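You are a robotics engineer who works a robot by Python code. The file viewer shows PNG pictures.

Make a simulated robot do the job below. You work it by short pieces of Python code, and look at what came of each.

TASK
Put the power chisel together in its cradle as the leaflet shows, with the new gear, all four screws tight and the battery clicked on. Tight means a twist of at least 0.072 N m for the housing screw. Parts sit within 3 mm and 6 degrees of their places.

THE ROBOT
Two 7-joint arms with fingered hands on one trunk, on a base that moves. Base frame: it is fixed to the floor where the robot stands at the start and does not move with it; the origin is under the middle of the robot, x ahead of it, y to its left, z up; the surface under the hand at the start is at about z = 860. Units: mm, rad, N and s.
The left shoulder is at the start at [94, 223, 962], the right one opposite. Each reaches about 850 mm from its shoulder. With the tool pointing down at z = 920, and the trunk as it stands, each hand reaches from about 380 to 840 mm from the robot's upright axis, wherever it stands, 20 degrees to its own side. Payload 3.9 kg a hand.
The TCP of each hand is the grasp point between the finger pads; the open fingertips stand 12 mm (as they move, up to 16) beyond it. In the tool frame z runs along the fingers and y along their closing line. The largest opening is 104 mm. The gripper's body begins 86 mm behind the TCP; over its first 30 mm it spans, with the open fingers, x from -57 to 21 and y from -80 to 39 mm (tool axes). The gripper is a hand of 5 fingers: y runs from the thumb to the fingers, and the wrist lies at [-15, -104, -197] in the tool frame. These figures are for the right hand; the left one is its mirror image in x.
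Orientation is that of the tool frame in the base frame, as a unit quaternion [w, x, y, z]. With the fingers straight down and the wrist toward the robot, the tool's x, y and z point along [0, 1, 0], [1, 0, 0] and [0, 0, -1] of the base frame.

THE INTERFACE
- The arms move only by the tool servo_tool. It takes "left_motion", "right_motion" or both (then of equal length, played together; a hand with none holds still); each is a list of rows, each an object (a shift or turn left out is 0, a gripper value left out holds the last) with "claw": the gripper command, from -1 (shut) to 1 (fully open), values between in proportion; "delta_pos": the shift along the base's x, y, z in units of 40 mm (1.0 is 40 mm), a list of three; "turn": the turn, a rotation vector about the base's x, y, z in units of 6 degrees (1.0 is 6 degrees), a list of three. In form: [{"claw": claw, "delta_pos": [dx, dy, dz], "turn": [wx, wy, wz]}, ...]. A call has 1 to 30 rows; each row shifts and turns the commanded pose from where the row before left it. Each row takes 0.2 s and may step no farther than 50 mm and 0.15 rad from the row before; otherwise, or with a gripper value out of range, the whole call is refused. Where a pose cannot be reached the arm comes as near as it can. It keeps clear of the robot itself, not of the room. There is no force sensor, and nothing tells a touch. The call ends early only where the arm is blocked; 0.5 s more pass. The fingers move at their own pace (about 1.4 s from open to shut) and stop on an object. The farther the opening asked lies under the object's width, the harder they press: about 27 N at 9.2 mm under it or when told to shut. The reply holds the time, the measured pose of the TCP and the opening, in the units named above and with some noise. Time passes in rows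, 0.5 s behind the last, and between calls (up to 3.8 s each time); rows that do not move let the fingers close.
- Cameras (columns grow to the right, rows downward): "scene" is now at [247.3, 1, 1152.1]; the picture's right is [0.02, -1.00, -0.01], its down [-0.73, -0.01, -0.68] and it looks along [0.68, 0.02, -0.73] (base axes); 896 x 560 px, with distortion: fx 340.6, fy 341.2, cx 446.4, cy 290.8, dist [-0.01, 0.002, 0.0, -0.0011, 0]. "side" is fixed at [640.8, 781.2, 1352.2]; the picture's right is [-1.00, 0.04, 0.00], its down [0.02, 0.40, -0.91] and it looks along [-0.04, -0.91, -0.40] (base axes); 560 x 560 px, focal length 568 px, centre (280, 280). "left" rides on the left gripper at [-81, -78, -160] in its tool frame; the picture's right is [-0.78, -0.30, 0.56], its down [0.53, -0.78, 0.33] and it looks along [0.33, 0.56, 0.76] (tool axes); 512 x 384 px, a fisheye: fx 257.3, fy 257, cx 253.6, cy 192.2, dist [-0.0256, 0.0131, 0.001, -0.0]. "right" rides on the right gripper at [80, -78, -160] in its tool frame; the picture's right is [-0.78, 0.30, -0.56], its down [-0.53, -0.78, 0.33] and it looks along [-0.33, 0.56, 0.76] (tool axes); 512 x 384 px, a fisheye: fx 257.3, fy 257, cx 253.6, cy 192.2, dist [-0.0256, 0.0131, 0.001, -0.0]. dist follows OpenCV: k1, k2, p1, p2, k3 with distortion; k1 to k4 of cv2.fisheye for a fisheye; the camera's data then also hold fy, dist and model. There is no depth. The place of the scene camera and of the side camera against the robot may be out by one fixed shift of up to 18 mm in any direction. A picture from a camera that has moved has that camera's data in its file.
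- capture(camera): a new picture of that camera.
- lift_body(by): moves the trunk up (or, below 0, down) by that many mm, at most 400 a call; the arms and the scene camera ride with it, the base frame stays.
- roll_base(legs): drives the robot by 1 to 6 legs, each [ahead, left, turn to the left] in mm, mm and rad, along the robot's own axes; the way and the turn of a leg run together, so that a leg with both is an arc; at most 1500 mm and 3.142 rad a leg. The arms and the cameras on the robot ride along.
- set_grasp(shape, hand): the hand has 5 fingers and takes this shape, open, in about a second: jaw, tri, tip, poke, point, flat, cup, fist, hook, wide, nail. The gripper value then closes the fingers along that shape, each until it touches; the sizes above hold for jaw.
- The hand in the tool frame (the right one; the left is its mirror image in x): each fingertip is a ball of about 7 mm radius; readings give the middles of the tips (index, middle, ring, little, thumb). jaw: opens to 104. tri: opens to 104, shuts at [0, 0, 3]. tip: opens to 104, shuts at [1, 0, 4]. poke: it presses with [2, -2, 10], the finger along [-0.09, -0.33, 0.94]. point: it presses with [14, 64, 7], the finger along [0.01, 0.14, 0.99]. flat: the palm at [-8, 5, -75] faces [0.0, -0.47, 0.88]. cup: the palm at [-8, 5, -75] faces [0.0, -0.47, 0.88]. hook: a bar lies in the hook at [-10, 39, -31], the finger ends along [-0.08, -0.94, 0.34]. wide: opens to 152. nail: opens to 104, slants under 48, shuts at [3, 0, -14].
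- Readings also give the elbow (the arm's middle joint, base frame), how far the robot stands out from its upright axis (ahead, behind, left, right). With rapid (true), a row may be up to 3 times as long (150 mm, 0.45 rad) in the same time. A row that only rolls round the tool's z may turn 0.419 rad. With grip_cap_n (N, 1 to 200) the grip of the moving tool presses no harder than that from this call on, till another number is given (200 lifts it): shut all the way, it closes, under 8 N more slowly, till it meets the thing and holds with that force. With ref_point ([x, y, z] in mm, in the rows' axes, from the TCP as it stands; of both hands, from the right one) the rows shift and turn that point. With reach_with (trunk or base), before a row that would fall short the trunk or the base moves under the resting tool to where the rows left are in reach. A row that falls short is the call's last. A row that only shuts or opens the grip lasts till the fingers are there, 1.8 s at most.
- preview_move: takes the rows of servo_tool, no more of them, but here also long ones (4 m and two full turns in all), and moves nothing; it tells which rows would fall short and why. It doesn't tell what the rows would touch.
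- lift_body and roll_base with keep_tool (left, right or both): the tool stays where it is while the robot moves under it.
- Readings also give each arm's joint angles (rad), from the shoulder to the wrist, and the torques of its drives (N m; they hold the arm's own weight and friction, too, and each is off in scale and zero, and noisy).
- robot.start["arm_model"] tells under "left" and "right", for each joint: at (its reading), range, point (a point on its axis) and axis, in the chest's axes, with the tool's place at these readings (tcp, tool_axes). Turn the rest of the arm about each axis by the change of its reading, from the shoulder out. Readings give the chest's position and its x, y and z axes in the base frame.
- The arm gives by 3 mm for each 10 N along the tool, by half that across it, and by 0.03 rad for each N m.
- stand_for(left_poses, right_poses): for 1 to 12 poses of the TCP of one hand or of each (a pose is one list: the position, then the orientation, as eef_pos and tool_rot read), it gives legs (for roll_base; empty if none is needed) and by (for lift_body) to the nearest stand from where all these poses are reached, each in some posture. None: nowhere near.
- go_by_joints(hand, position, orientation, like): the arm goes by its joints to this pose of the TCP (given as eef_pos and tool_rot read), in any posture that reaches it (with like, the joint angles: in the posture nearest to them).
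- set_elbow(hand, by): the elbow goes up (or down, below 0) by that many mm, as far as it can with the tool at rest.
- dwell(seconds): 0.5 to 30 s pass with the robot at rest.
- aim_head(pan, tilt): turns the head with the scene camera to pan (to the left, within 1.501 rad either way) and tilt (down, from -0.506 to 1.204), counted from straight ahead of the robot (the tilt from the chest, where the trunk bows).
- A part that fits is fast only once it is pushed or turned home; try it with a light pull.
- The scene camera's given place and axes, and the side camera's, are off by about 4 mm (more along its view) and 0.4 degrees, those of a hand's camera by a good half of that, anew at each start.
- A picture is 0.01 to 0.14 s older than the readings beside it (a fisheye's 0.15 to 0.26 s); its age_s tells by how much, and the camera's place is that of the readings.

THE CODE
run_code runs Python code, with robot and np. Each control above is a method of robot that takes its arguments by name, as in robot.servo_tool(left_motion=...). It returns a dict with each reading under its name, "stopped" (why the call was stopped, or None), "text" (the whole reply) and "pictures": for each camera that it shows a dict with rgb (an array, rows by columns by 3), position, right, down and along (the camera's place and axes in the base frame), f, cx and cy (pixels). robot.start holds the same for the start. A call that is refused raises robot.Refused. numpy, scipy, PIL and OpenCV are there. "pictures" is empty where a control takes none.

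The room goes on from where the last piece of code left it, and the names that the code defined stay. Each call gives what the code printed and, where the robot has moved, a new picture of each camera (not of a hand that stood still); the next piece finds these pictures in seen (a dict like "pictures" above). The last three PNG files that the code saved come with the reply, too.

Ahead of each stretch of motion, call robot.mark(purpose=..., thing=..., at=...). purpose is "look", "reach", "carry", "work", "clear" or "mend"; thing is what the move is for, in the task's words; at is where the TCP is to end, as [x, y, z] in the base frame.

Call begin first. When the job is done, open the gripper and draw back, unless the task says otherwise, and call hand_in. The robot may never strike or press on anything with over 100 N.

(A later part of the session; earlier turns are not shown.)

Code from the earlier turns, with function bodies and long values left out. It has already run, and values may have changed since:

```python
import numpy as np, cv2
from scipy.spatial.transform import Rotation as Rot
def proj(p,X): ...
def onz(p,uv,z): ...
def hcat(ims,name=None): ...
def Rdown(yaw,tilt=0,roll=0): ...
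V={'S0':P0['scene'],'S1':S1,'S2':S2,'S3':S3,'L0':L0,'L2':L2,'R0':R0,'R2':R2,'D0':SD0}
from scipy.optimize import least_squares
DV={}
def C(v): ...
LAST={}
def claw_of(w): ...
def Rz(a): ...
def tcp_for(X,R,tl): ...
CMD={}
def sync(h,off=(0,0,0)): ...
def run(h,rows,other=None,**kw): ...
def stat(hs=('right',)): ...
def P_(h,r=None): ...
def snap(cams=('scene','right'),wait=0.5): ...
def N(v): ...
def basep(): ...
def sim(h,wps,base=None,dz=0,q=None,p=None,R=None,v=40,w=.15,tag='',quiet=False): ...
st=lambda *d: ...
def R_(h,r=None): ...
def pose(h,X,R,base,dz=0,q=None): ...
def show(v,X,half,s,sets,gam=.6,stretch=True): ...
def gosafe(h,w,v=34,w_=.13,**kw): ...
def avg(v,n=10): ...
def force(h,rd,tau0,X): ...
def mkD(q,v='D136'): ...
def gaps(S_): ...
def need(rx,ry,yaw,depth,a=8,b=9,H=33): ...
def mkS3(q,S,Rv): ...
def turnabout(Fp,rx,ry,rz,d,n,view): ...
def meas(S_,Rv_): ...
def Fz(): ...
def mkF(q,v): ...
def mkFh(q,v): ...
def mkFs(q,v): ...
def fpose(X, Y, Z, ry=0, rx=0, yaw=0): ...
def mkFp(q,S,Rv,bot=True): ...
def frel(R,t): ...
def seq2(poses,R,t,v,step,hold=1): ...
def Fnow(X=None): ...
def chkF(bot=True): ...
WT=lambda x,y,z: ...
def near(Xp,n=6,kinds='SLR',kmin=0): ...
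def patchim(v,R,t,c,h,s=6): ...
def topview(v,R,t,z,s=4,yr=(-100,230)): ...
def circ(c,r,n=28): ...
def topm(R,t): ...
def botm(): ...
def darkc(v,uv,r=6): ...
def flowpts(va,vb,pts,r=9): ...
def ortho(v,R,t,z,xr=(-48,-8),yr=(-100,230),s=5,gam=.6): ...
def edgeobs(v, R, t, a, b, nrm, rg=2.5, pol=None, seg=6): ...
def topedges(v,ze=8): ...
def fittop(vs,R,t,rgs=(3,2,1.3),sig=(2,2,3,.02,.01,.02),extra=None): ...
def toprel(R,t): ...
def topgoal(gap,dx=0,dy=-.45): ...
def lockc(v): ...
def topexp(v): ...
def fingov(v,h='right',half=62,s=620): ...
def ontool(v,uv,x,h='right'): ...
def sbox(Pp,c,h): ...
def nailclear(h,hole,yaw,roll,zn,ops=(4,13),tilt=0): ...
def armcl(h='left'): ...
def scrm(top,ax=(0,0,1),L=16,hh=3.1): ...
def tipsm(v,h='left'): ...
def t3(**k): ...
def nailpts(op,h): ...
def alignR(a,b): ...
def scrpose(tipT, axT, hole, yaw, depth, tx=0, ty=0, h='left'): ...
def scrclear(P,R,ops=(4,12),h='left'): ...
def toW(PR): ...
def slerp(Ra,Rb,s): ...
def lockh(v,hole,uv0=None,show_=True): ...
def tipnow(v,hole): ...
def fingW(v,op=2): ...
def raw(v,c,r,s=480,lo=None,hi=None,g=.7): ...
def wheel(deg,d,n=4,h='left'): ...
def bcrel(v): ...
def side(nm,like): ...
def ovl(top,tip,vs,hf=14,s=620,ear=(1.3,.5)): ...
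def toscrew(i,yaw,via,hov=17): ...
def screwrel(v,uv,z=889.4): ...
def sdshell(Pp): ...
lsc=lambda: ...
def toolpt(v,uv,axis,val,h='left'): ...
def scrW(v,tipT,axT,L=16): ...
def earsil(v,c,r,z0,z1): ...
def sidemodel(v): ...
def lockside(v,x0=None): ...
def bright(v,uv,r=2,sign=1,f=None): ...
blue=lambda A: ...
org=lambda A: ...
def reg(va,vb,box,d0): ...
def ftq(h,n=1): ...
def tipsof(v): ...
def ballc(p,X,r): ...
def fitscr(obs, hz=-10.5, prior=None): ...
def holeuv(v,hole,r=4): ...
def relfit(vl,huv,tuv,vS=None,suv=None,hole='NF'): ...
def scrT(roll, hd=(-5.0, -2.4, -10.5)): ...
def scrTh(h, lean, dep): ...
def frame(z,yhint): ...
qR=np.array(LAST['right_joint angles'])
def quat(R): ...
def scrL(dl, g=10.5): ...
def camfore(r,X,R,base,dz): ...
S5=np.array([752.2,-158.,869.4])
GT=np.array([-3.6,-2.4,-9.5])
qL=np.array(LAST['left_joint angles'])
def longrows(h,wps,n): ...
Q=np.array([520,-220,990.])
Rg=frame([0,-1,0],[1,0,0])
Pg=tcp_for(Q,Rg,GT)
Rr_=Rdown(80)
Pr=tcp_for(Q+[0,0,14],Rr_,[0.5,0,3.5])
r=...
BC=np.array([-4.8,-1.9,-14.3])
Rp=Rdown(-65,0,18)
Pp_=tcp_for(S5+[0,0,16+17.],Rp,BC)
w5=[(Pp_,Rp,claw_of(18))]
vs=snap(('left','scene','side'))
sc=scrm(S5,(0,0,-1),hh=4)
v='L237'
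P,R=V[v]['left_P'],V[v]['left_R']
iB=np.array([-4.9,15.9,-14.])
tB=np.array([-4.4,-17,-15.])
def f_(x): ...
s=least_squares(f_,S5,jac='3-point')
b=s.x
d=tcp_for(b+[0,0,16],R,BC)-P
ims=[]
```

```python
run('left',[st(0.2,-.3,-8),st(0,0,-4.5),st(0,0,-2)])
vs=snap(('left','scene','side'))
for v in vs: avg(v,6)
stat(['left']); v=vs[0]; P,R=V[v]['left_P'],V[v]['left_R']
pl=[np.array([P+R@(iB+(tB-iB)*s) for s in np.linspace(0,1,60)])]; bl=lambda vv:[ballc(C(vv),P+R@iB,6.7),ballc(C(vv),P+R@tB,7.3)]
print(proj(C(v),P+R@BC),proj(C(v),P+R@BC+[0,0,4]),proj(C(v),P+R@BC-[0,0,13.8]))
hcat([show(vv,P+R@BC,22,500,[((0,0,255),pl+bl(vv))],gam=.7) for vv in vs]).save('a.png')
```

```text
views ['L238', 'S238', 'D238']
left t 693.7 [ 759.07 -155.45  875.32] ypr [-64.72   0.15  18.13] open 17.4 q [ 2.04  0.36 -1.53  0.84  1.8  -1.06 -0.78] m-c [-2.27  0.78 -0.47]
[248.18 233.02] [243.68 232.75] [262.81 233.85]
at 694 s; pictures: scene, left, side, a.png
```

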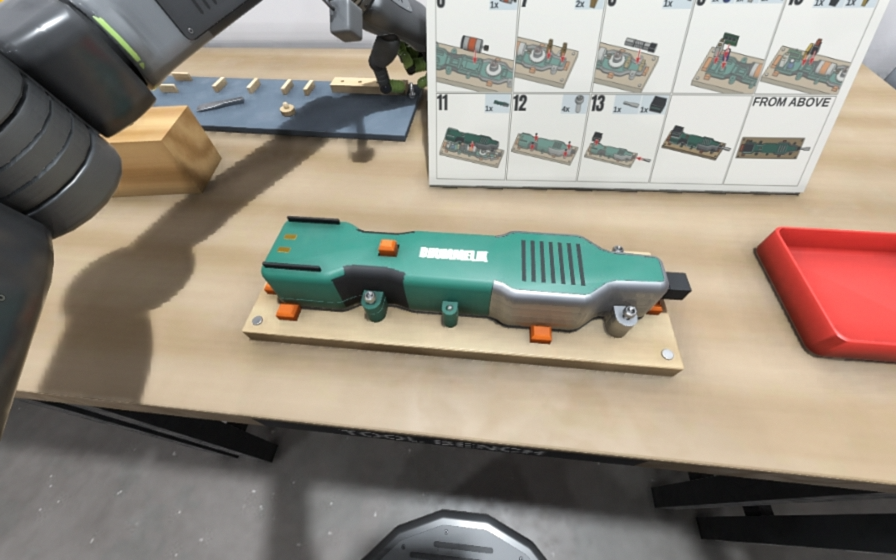

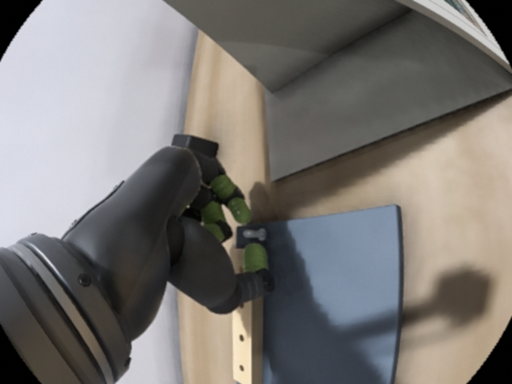

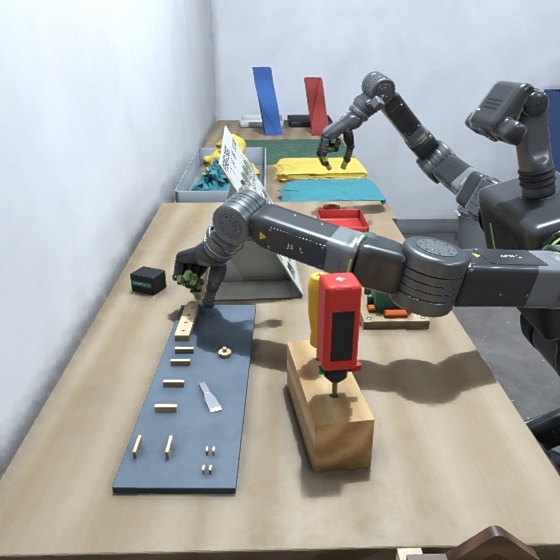

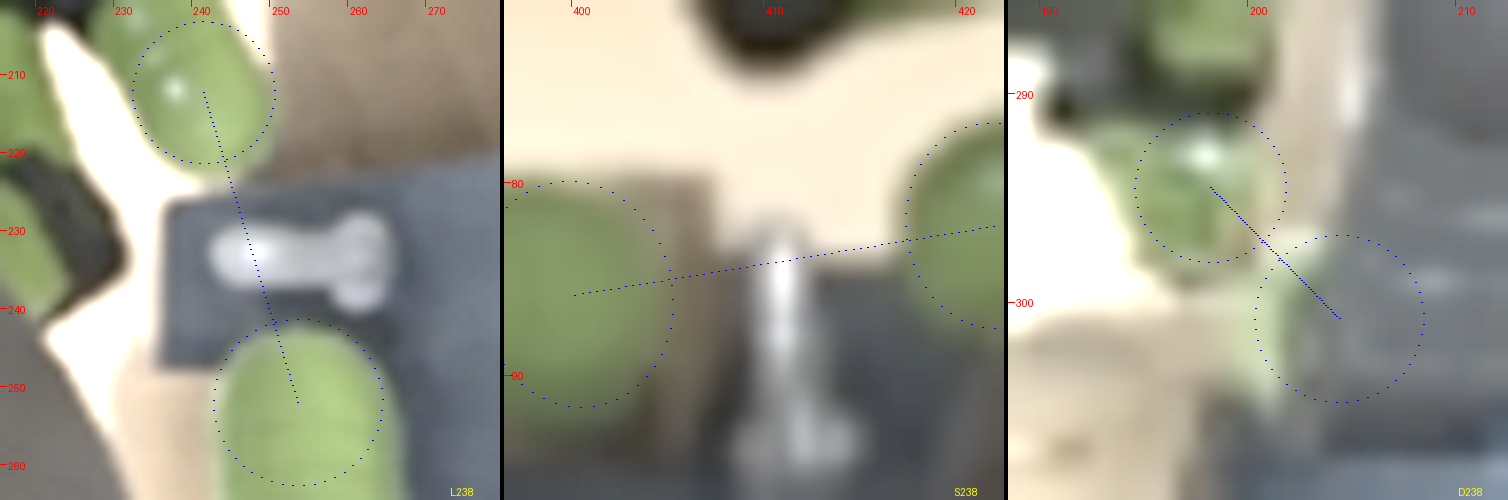

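```python
run('left',[{'claw':-1.}],grip_cap_n=1.5)
vs=snap(('left','scene'),wait=0)
for v in vs: avg(v,6)
stat(['left']); print(LAST['left_fingertips']); v=vs[0]; P,R=V[v]['left_P'],V[v]['left_R']
hcat([raw(v,(252,232),24,500,lo=15,hi=200,g=.7),show(vs[1],P+R@BC,22,500,[],gam=.7)]).save('a.png')
```

```text
views ['L239', 'S239']
left t 695.2 [ 759.07 -155.43  875.32] ypr [-64.72   0.15  18.13] open 0.5 q [ 2.04  0.36 -1.53  0.84  1.8  -1.06 -0.78] m-c [-2.27  0.79 -0.47]
[[-3.4, 5.0, -13.5], [8.4, -3.8, -48.7], [25.6, -7.2, -57.7], [36.8, -7.6, -63.8], [-1.7, -11.8, -15.6]]
at 695 s; pictures: scene, left, side, a.png
```

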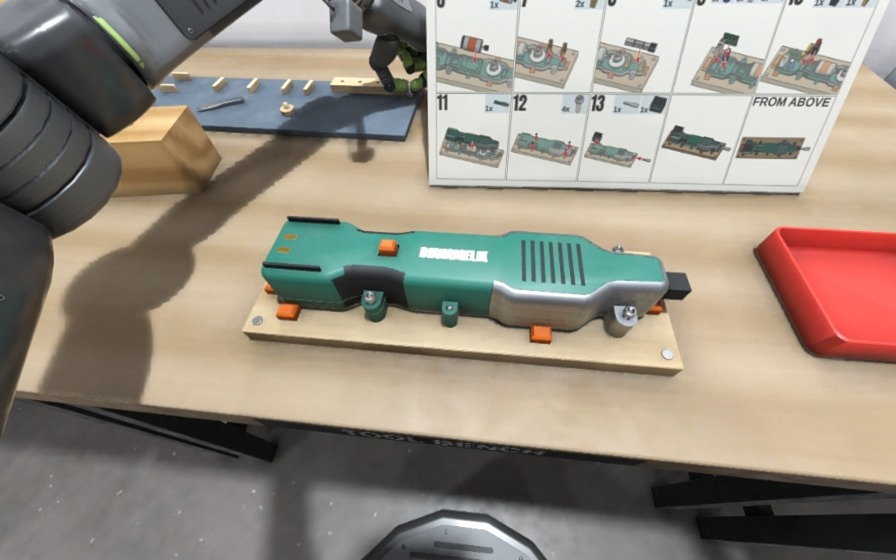

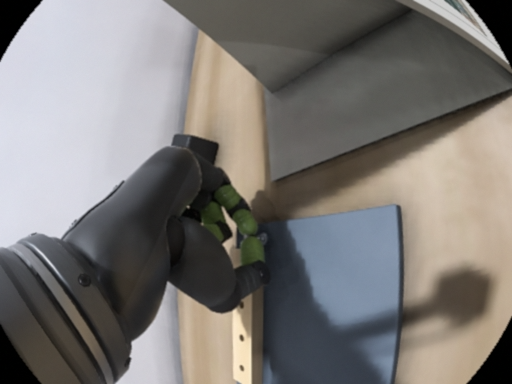

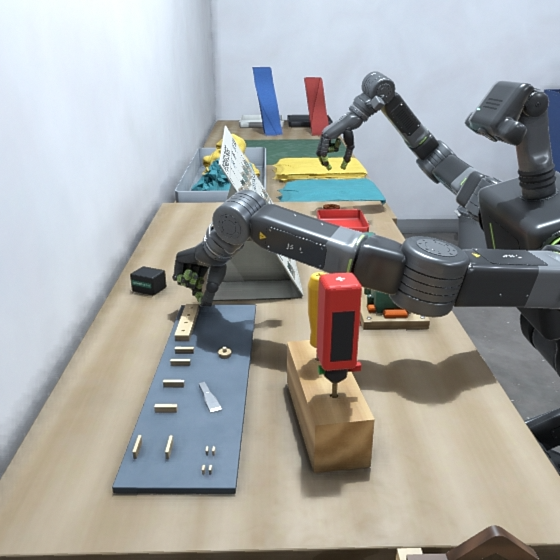

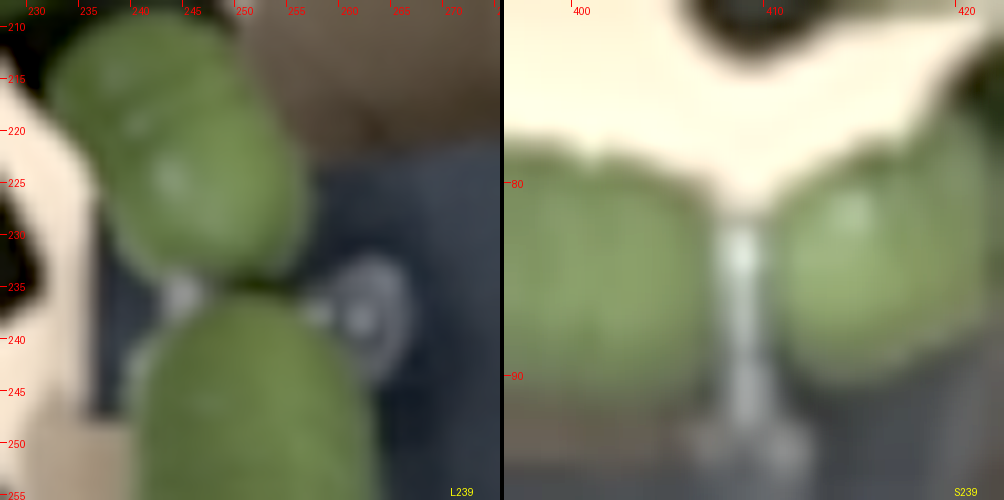

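```python
B0=CMD['left'][0]+CMD['left'][1]@BC; R0=CMD['left'][1]; R1=Rdown(-50,0,-25); B1=np.array([705,-108,B0[2]-.3]); print(B0)
robot.mark(purpose='mend',thing='housing screw 4',at=[float(a) for a in tcp_for(B1,R1,BC)])
wp=lambda B,R:(tcp_for(B,R,BC),R,None)
w6=[wp(B0+[-3,0,9],R0),wp((B0+B1)/2+[-4,-4,14],slerp(R0,R1,.45)),wp(B1+[0,0,7],R1),wp(B1,R1)]
sim('left',w6); gosafe('left',w6,v=14,w_=.12)
vs=snap(('left','scene','side'),wait=0)
for v in vs: avg(v,6)
stat(['left']); v=vs[0]; P,R=V[v]['left_P'],V[v]['left_R']
hcat([raw(v,(252,232),24,500,lo=15,hi=220,g=.7),show(vs[1],P+R@BC,25,500,[],gam=.7),show(vs[2],P+R@BC,25,500,[],gam=.7)]).save('a.png')
```

```text
[ 752.4 -158.3  887.9]
 rows 6 ikerr 0.008 margin (0.09, 4, 5) {'leafL': (59, 'cam', 0), 'ydrv': (52, 'fore', 5), 'tool': (60, 'upper', 5)} q [ 1.99  0.2  -1.38  0.13  2.13 -1.59 -0.73] elbow [ 411.   -8. 1005.]
rows 10 err [ 0.12 -0.8   7.7 ] [ 0.88 -1.66 -0.67] meas-cmd [ 0.12 -0.8   7.7 ] [ 0.88 -1.66 -0.67]
views ['L240', 'S240', 'D240']
left t 697.4 [ 705.05 -111.34  880.31] ypr [-50.68  -0.38 -23.16] open 0.0 q [ 2.    0.24 -1.37  0.22  2.11 -1.57 -0.7 ] m-c [ 0.12 -0.8   7.7 ]
at 697 s; pictures: scene, left, side, a.png
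```

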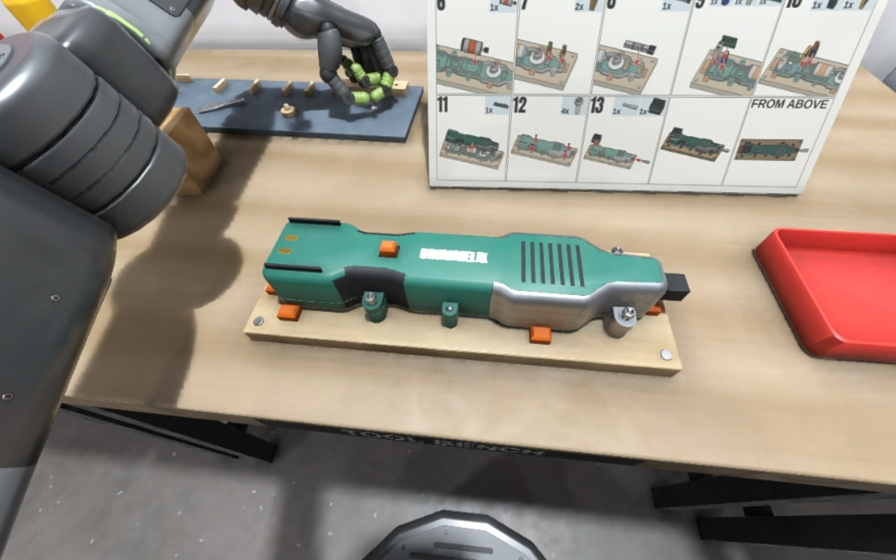

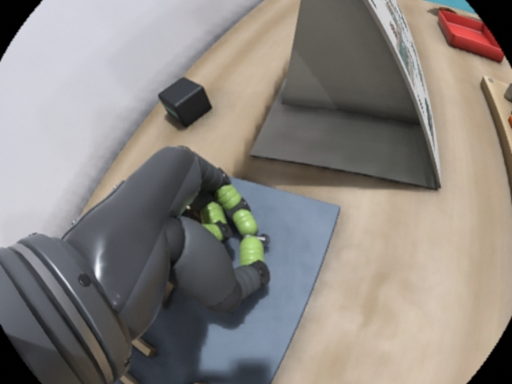

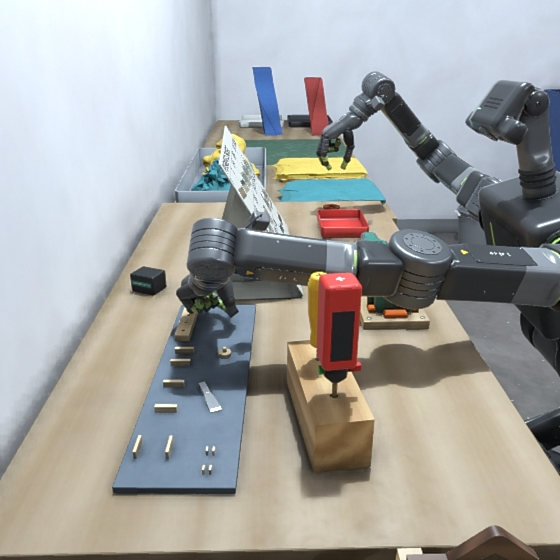

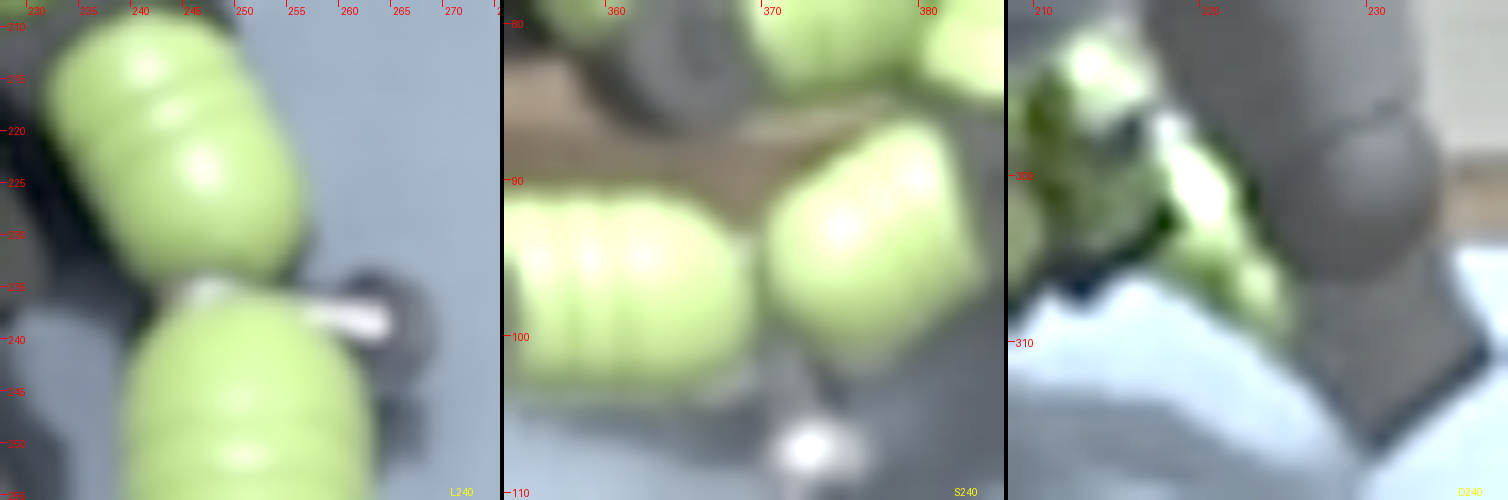

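```python
print(LAST['stopped']); print(LAST['text'][:1500])
print(V['L238']['rd']['left_joint torques'],LAST['left_joint torques'])
lockc('S240')
v='L240'; DV.pop(v,None); print(t3(L240=(263,238.8),S240=(373.6,107)))
print(V[v]['left_P']+V[v]['left_R']@BC)
```

```text
None
time: 697.4
left_eef_pos: [705.4, -111.4, 879.9]
left_tool_rot: [0.07, 0.923, 0.329, -0.188]
left_opening: 0.0
left_shape: nail
left_fingertips: [[-4.1, 5.5, -13.2], [8.6, -3.5, -49.4], [25.6, -7.2, -57.7], [36.8, -7.6, -63.8], [-1.7, -11.8, -15.6]]
left_joint angles: [1.998, 0.237, -1.374, 0.216, 2.114, -1.566, -0.702]
left_joint torques: [22.52, 1.3, 2.36, 1.55, 0.65, 0.35, -0.1]
left_elbow: [408.5, 3.8, 1007.6]
left hand out of reach, approached as far as the arm can: row 9 (row 9: the arm is stretched; short by 4.0 mm and 0.035 rad)
right_eef_pos: [432.0, -731.5, 1000.6]
right_tool_rot: [0.0, 0.71, 0.704, -0.001]
right_opening: 24.4
right_shape: tri
right_fingertips: [[8.7, 18.3, 3.9], [-8.1, 18.4, 3.2], [-25.6, -7.4, -55.7], [-35.8, -7.5, -62.0], [-0.2, -19.7, 2.4]]
right_joint angles: [2.292, 1.484, -1.194, 1.824, 1.588, -1.724, 0.335]
right_joint torques: [8.09, -3.92, 4.89, 0.0, 0.0, 0.93, 0.03]
right_elbow: [122.8, -820.8, 986.3]
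left joints allow a turn about the tool's z of: [0.0, -1.745]
trunk travel left (down, up): [-102.0, 290.0]
robot x, y, heading: [-6.0, -272.6, -0.007]
stands out: [796.0, 445.0, 359.0, 611.0]
chest position: [50.7, -274.2, 974.5]
chest axes: [[0.955, -0.007, -0.2965], [0.0077, 1.0, 0.0013], [0.2965, -0.0035, 0.955]]
head pan, tilt: [0.099, 0.679]
[22.25, 0.15, 5.79, -0.63, 0.15, 0.61, -0.09] [22.52, 1.3, 2.36, 1.55, 0.65, 0.35, -0.1]
S240 2 holes; px before [ 0.1  0.1 -0.2 -0.2] after [ 0.1  0.1 -0.1 -0. ]
[-0.01  0.01  0.13  0.    0.    0.  ]
[ 697.  -112.3  883.5]
[ 704.72 -109.02  895.33]
at 697 s; pictures: none, as the robot has not moved
```

```python
sync('left'); 
run('left',[st(-10,-3,-2),st(-8,-2,-4),st(-2,0,-2.3),st(0,0,0)]); stat(['left']); print(LAST['stopped'],P_('left')+R_('left')@BC)
va=snap(('left','scene'),wait=0)
lockc(va[1])
run('left',[{'claw':claw_of(18)},st(0,0,0)])
vs=snap(('left','scene','side'),wait=0.5)
for v in vs: avg(v,6)
stat(['left']); v=vs[0]; P,R=V[v]['left_P'],V[v]['left_R']
hcat([raw(va[0],(252,232),24,500,lo=15,hi=220,g=.7),raw(v,(252,232),28,500,lo=15,hi=220,g=.7),show(vs[1],P+R@BC,30,500,[],gam=.7)]).save('a.png')
```

```text
left t 698.3 [ 683.35 -118.6   871.71] ypr [-50.62  -0.29 -22.98] open 0.0 q [ 1.95  0.45 -1.37  0.68  2.1  -1.43 -0.5 ] m-c [-1.7  -2.26 -0.29]
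None [ 683.   -116.33  886.74]
views ['L241', 'S241']
S241 2 holes; px before [ 0.   0.  -0.2 -0. ] after [ 0.  0. -0.  0.]
[-0.02  0.01  0.07 -0.    0.   -0.  ]
views ['L242', 'S242', 'D242']
left t 700.1 [ 683.33 -118.39  871.63] ypr [-50.66  -0.31 -23.03] open 17.6 q [ 1.95  0.45 -1.36  0.68  2.1  -1.43 -0.5 ] m-c [-1.72 -2.05 -0.38]
at 700 s; pictures: scene, left, side, a.png
```

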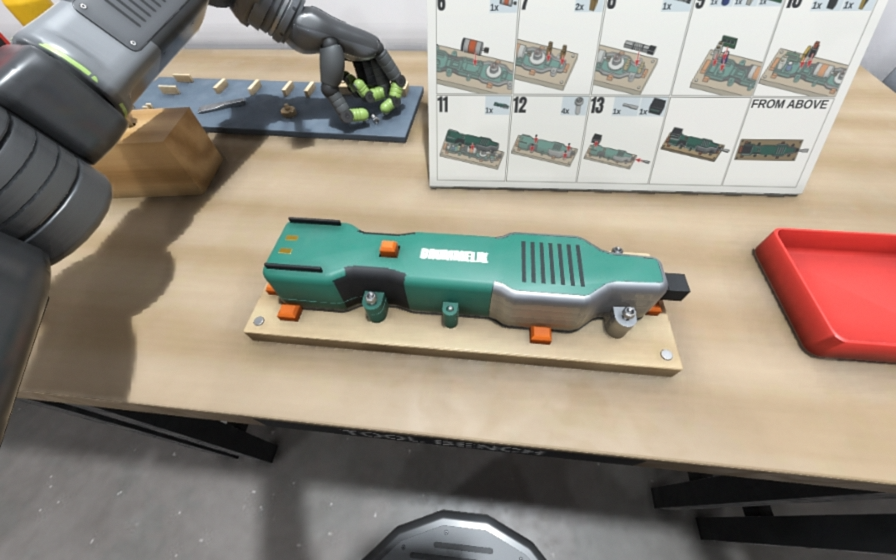

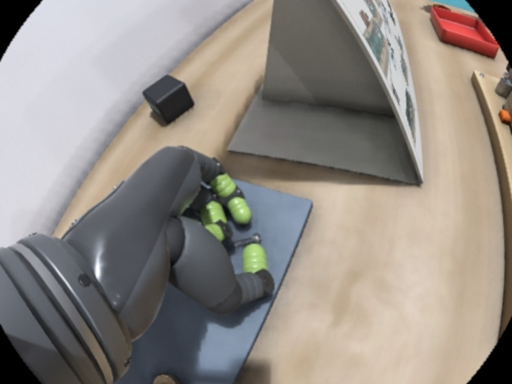

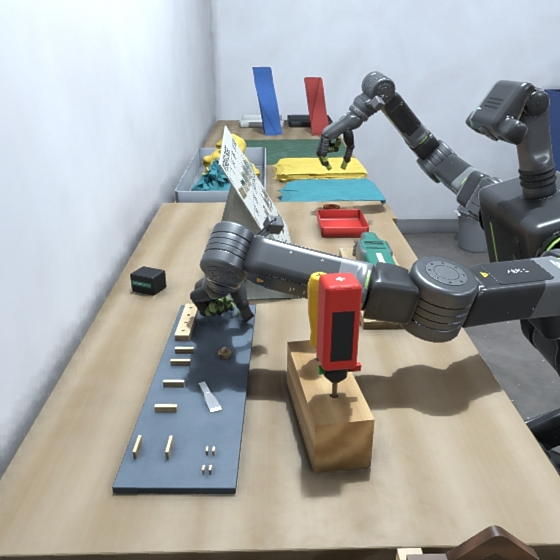

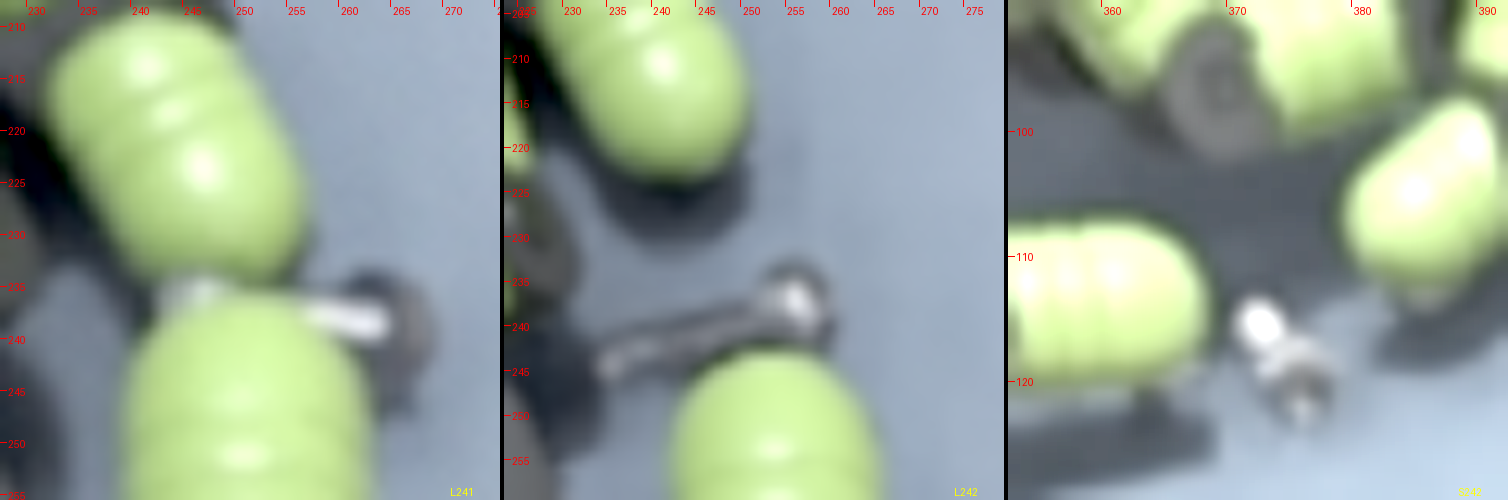

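```python
v='L242'; DV.pop(v,None)
hd=onz(C(v),np.array([256.7,238.]),874.5); tp=onz(C(v),np.array([233.8,244.3]),872.7); ax=tp-hd; print(hd,tp,np.linalg.norm(ax))
u_=ax[:2]/np.linalg.norm(ax[:2]); yaw=np.degrees(np.arctan2(-u_[0],u_[1])); print(yaw)
G=tp-np.r_[u_,0]*5.5; G[2]=870.6; Rl=Rdown(yaw,0,0); NB=np.array([-4.6,-2.,-4.])
pl_=tcp_for(G,Rl,NB); print(pl_)
robot.mark(purpose='mend',thing='housing screw 4',at=[float(a) for a in pl_])
d0=P_('left')-CMD['left'][0]
w7=[(pl_+[0,0,7],Rl,None)]; sim('left',w7); gosafe('left',w7,v=10,w_=.1)
vs=snap(('left','scene','side'),wait=0.5)
for v in vs: avg(v,6)
stat(['left']); v=vs[0]; P,R=V[v]['left_P'],V[v]['left_R']
hcat([raw('L209',(252,232),28,500,lo=15,hi=220,g=.7),raw(v,(252,232),28,500,lo=15,hi=220,g=.7),show(vs[1],P+R@BC,30,500,[],gam=.7)]).save('a.png')
```

```text
[ 679.8  -118.07  874.5 ] [ 695.46 -108.54  872.7 ] 18.418857235196853
-58.67774155395399
[ 695.73 -110.72  866.6 ]
 rows 3 ikerr 0.000 margin (0.63, 6, 0) {'ydrv': (25, 'fore', 0), 'block': (57, 'fore', 0)} q [ 2.    0.53 -1.44  0.96  1.9  -1.25 -0.6 ] elbow [ 380.   95. 1004.]
rows 6 err [ 0.03 -1.39  0.46] [-0.03 -0.07 -0.12] meas-cmd [ 0.03 -1.39  0.46] [-0.03 -0.07 -0.12]
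views ['L243', 'S243', 'D243']
left t 702.2 [ 695.69 -112.29  874.06] ypr [-58.82  -0.08  -0.03] open 17.6 q [ 2.01  0.54 -1.45  0.98  1.92 -1.25 -0.59] m-c [-0.05 -1.57  0.46]
at 702 s; pictures: scene, left, side, a.png
```

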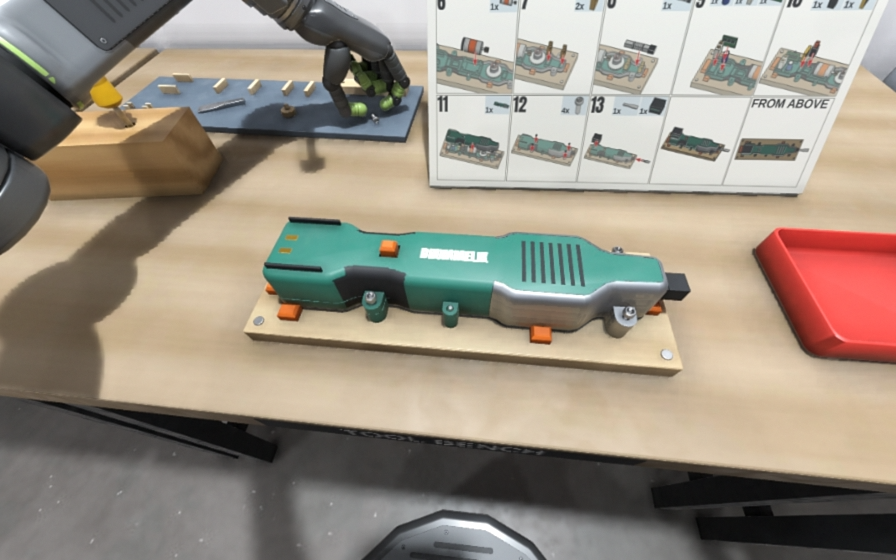

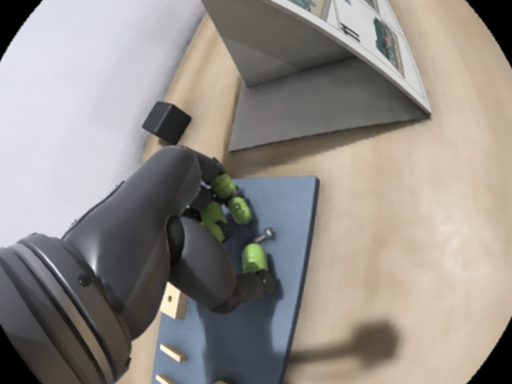

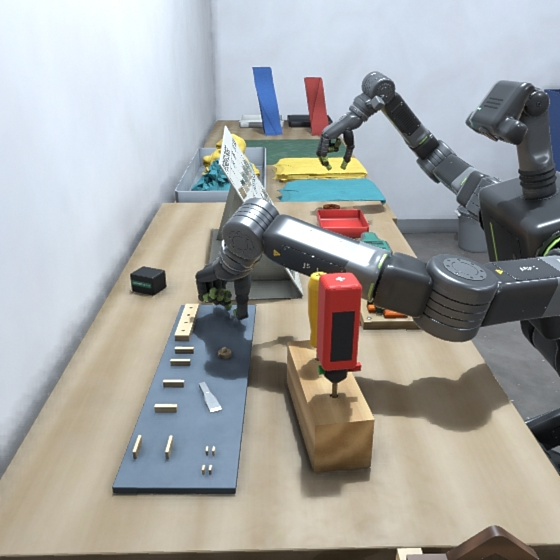

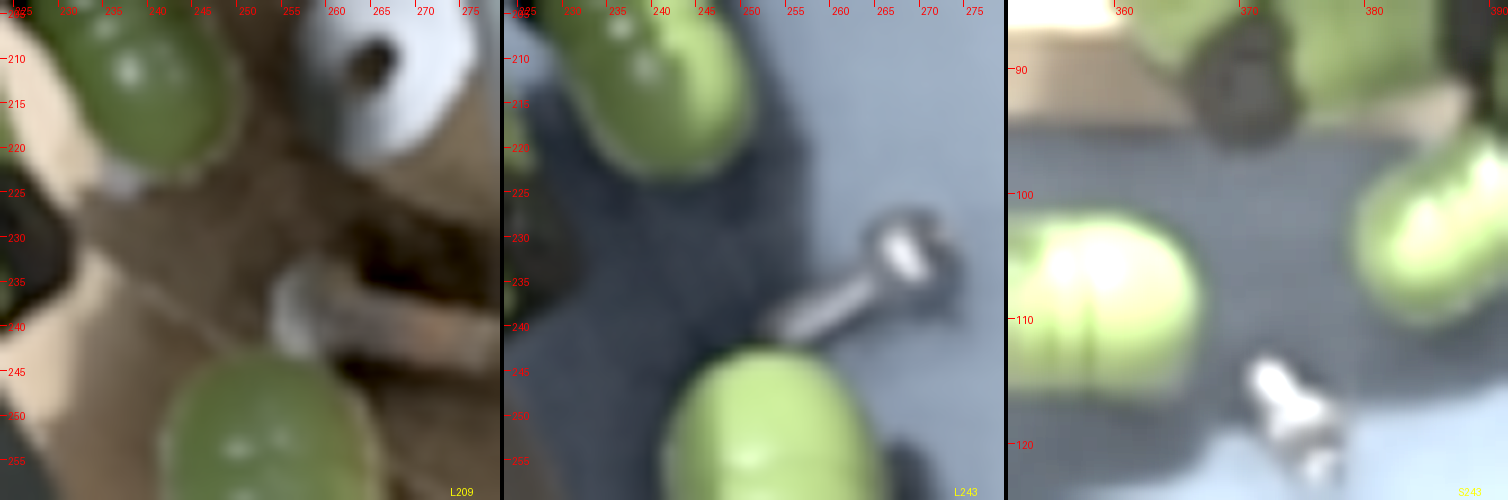

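```python
v='L243'; DV.pop(v,None); P,R=V[v]['left_P'],V[v]['left_R']
hd=onz(C(v),np.array([269.4,232.3]),874.2); tp=onz(C(v),np.array([252.3,241.7]),872.4); print(R.T@(hd-P),R.T@(tp-P),np.linalg.norm(hd-tp))
u_=(tp-hd)[:2]/np.linalg.norm((tp-hd)[:2]); G=hd+np.r_[u_,0]*12.; G[2]=870.2; d=tcp_for(G,R,NB)-P; print(d,armcl())
TL0=np.array(LAST['left_joint torques'])
run('left',[st(d[0],d[1],d[2]*.6),st(0,0,d[2]*.4)])
F,res=force('left',LAST,TL0,G); print(F.round(1),P_('left'))
if F[2]<1.5:
    run('left',[st(0,0,-1.2)]); F,res=force('left',LAST,TL0,G); print(F.round(1),P_('left'))
vs=snap(('left','scene'),wait=0)
for v in vs: avg(v,6)
hcat([raw('L210',(252,232),28,500,lo=15,hi=220,g=.7),raw(vs[0],(252,232),28,500,lo=15,hi=220,g=.7),show(vs[1],G,30,500,[],gam=.7)]).save('a.png')
```

```text
[-14.02  -3.04  -0.13] [ 2.83 -1.64  1.66] 17.006503166847065
[ 2.15  1.35 -7.86] [(36, 'ydrv', 'fore'), (72, 'block', 'fore')]
[ 0.  -0.1 -0.4] [ 696.2  -111.59  864.41]
[-0.5 -0.3  0.9] [ 697.9  -112.4   864.01]
views ['L244', 'S244']
at 704 s; pictures: scene, left, side, a.png
```

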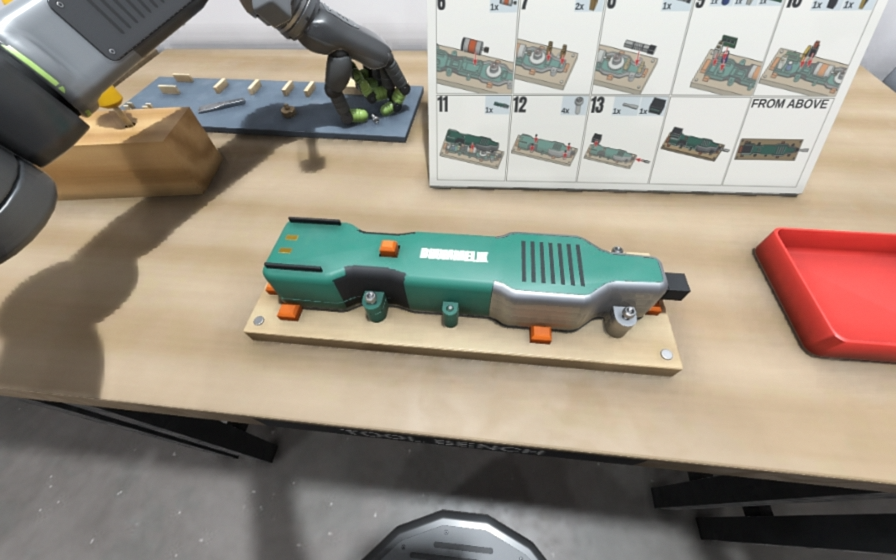

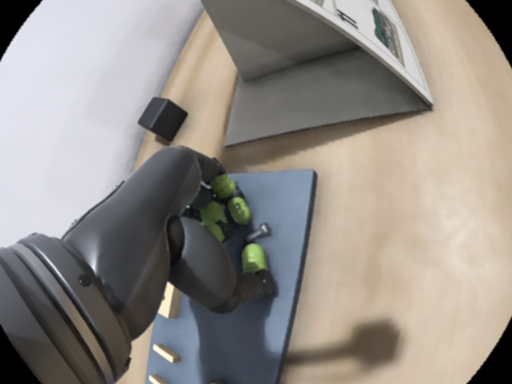

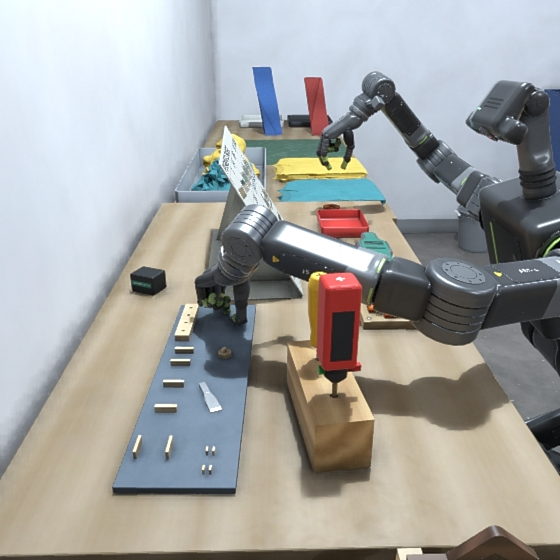

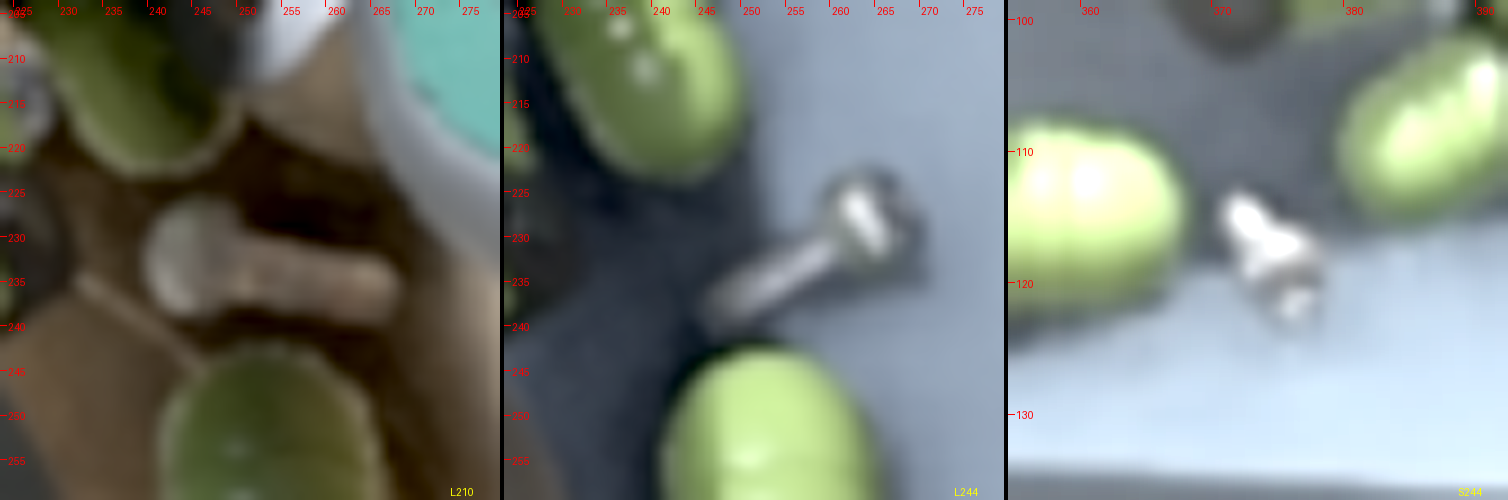

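```python
d=R_('left')[:,0]*1.3
run('left',[st(d[0],d[1],-.8),{'claw':-1.}],grip_cap_n=5)
F,res=force('left',LAST,TL0,G); print(F.round(1)); stat(['left']); print(LAST['left_fingertips'])
vs=snap(('left','scene'),wait=0)
for v in vs: avg(v,6)
hcat([raw('L211',(252,232),28,500,lo=15,hi=220,g=.7),raw(vs[0],(252,232),28,500,lo=15,hi=220,g=.7),show(vs[1],G,30,500,[],gam=.7)]).save('a.png')
```

```text
[-0.6 -0.6  2. ]
left t 705.2 [ 698.29 -110.03  864.68] ypr [-58.84   0.02   0.08] open 0.1 q [ 1.99  0.54 -1.45  0.97  1.91 -1.24 -0.61] m-c [-0.7  -1.33  0.95]
[[-4.2, 4.6, -14.3], [8.0, -4.4, -48.7], [23.9, -7.5, -55.5], [36.9, -8.5, -62.5], [-2.3, -9.4, -15.3]]
views ['L245', 'S245']
at 705 s; pictures: scene, left, side, a.png
```

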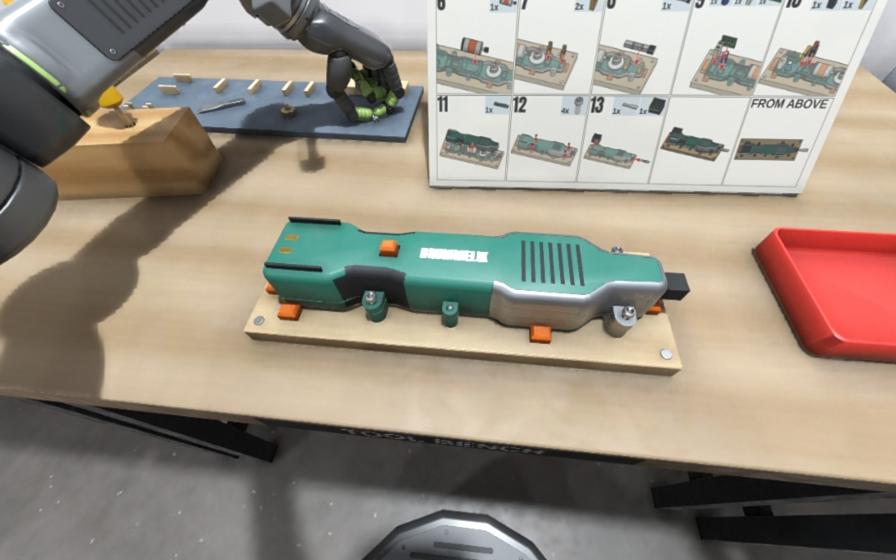

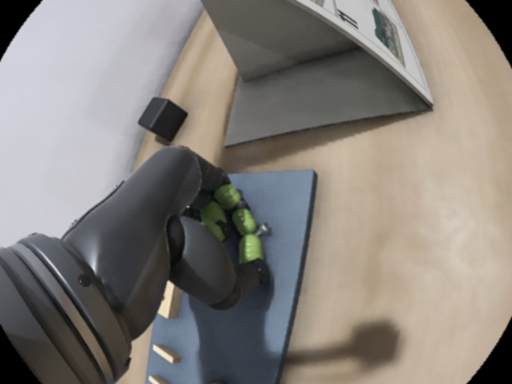

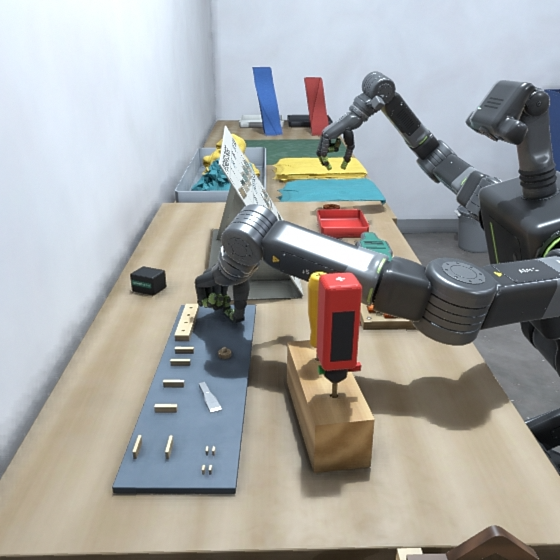

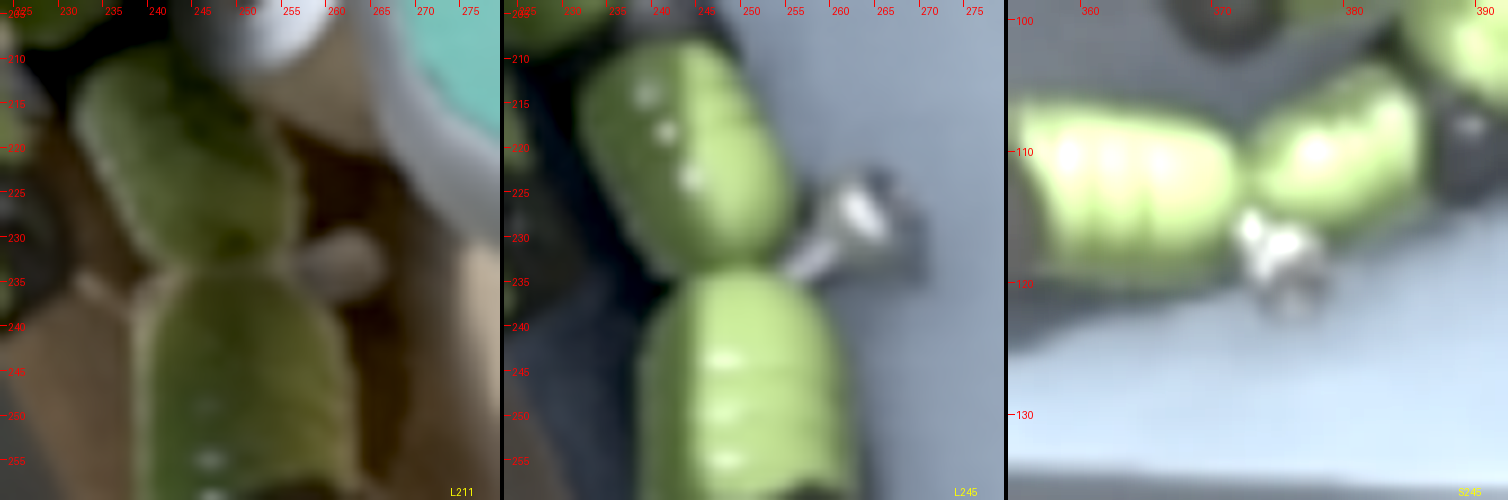

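```python
run('left',[st(0,0,4),st(-1,-1,8),st(-3,-2,8)])
stat(['left'])
vs=snap(('left','scene','side'),wait=0)
for v in vs: avg(v,6)
v=vs[0]; P,R=V[v]['left_P'],V[v]['left_R']
hcat([raw(vs[0],(252,232),28,500,lo=15,hi=220,g=.7),show(vs[1],P+R@BC,30,500,[],gam=.7),show(vs[2],P+R@BC,30,500,[],gam=.7)]).save('a.png')
```

```text
left t 706.3 [ 693.68 -113.03  882.64] ypr [-58.81   0.07   0.09] open 0.1 q [ 2.02  0.54 -1.44  0.98  1.91 -1.27 -0.58] m-c [-1.32 -1.33 -1.1 ]
views ['L246', 'S246', 'D246']
at 706 s; pictures: scene, left, side, a.png
```

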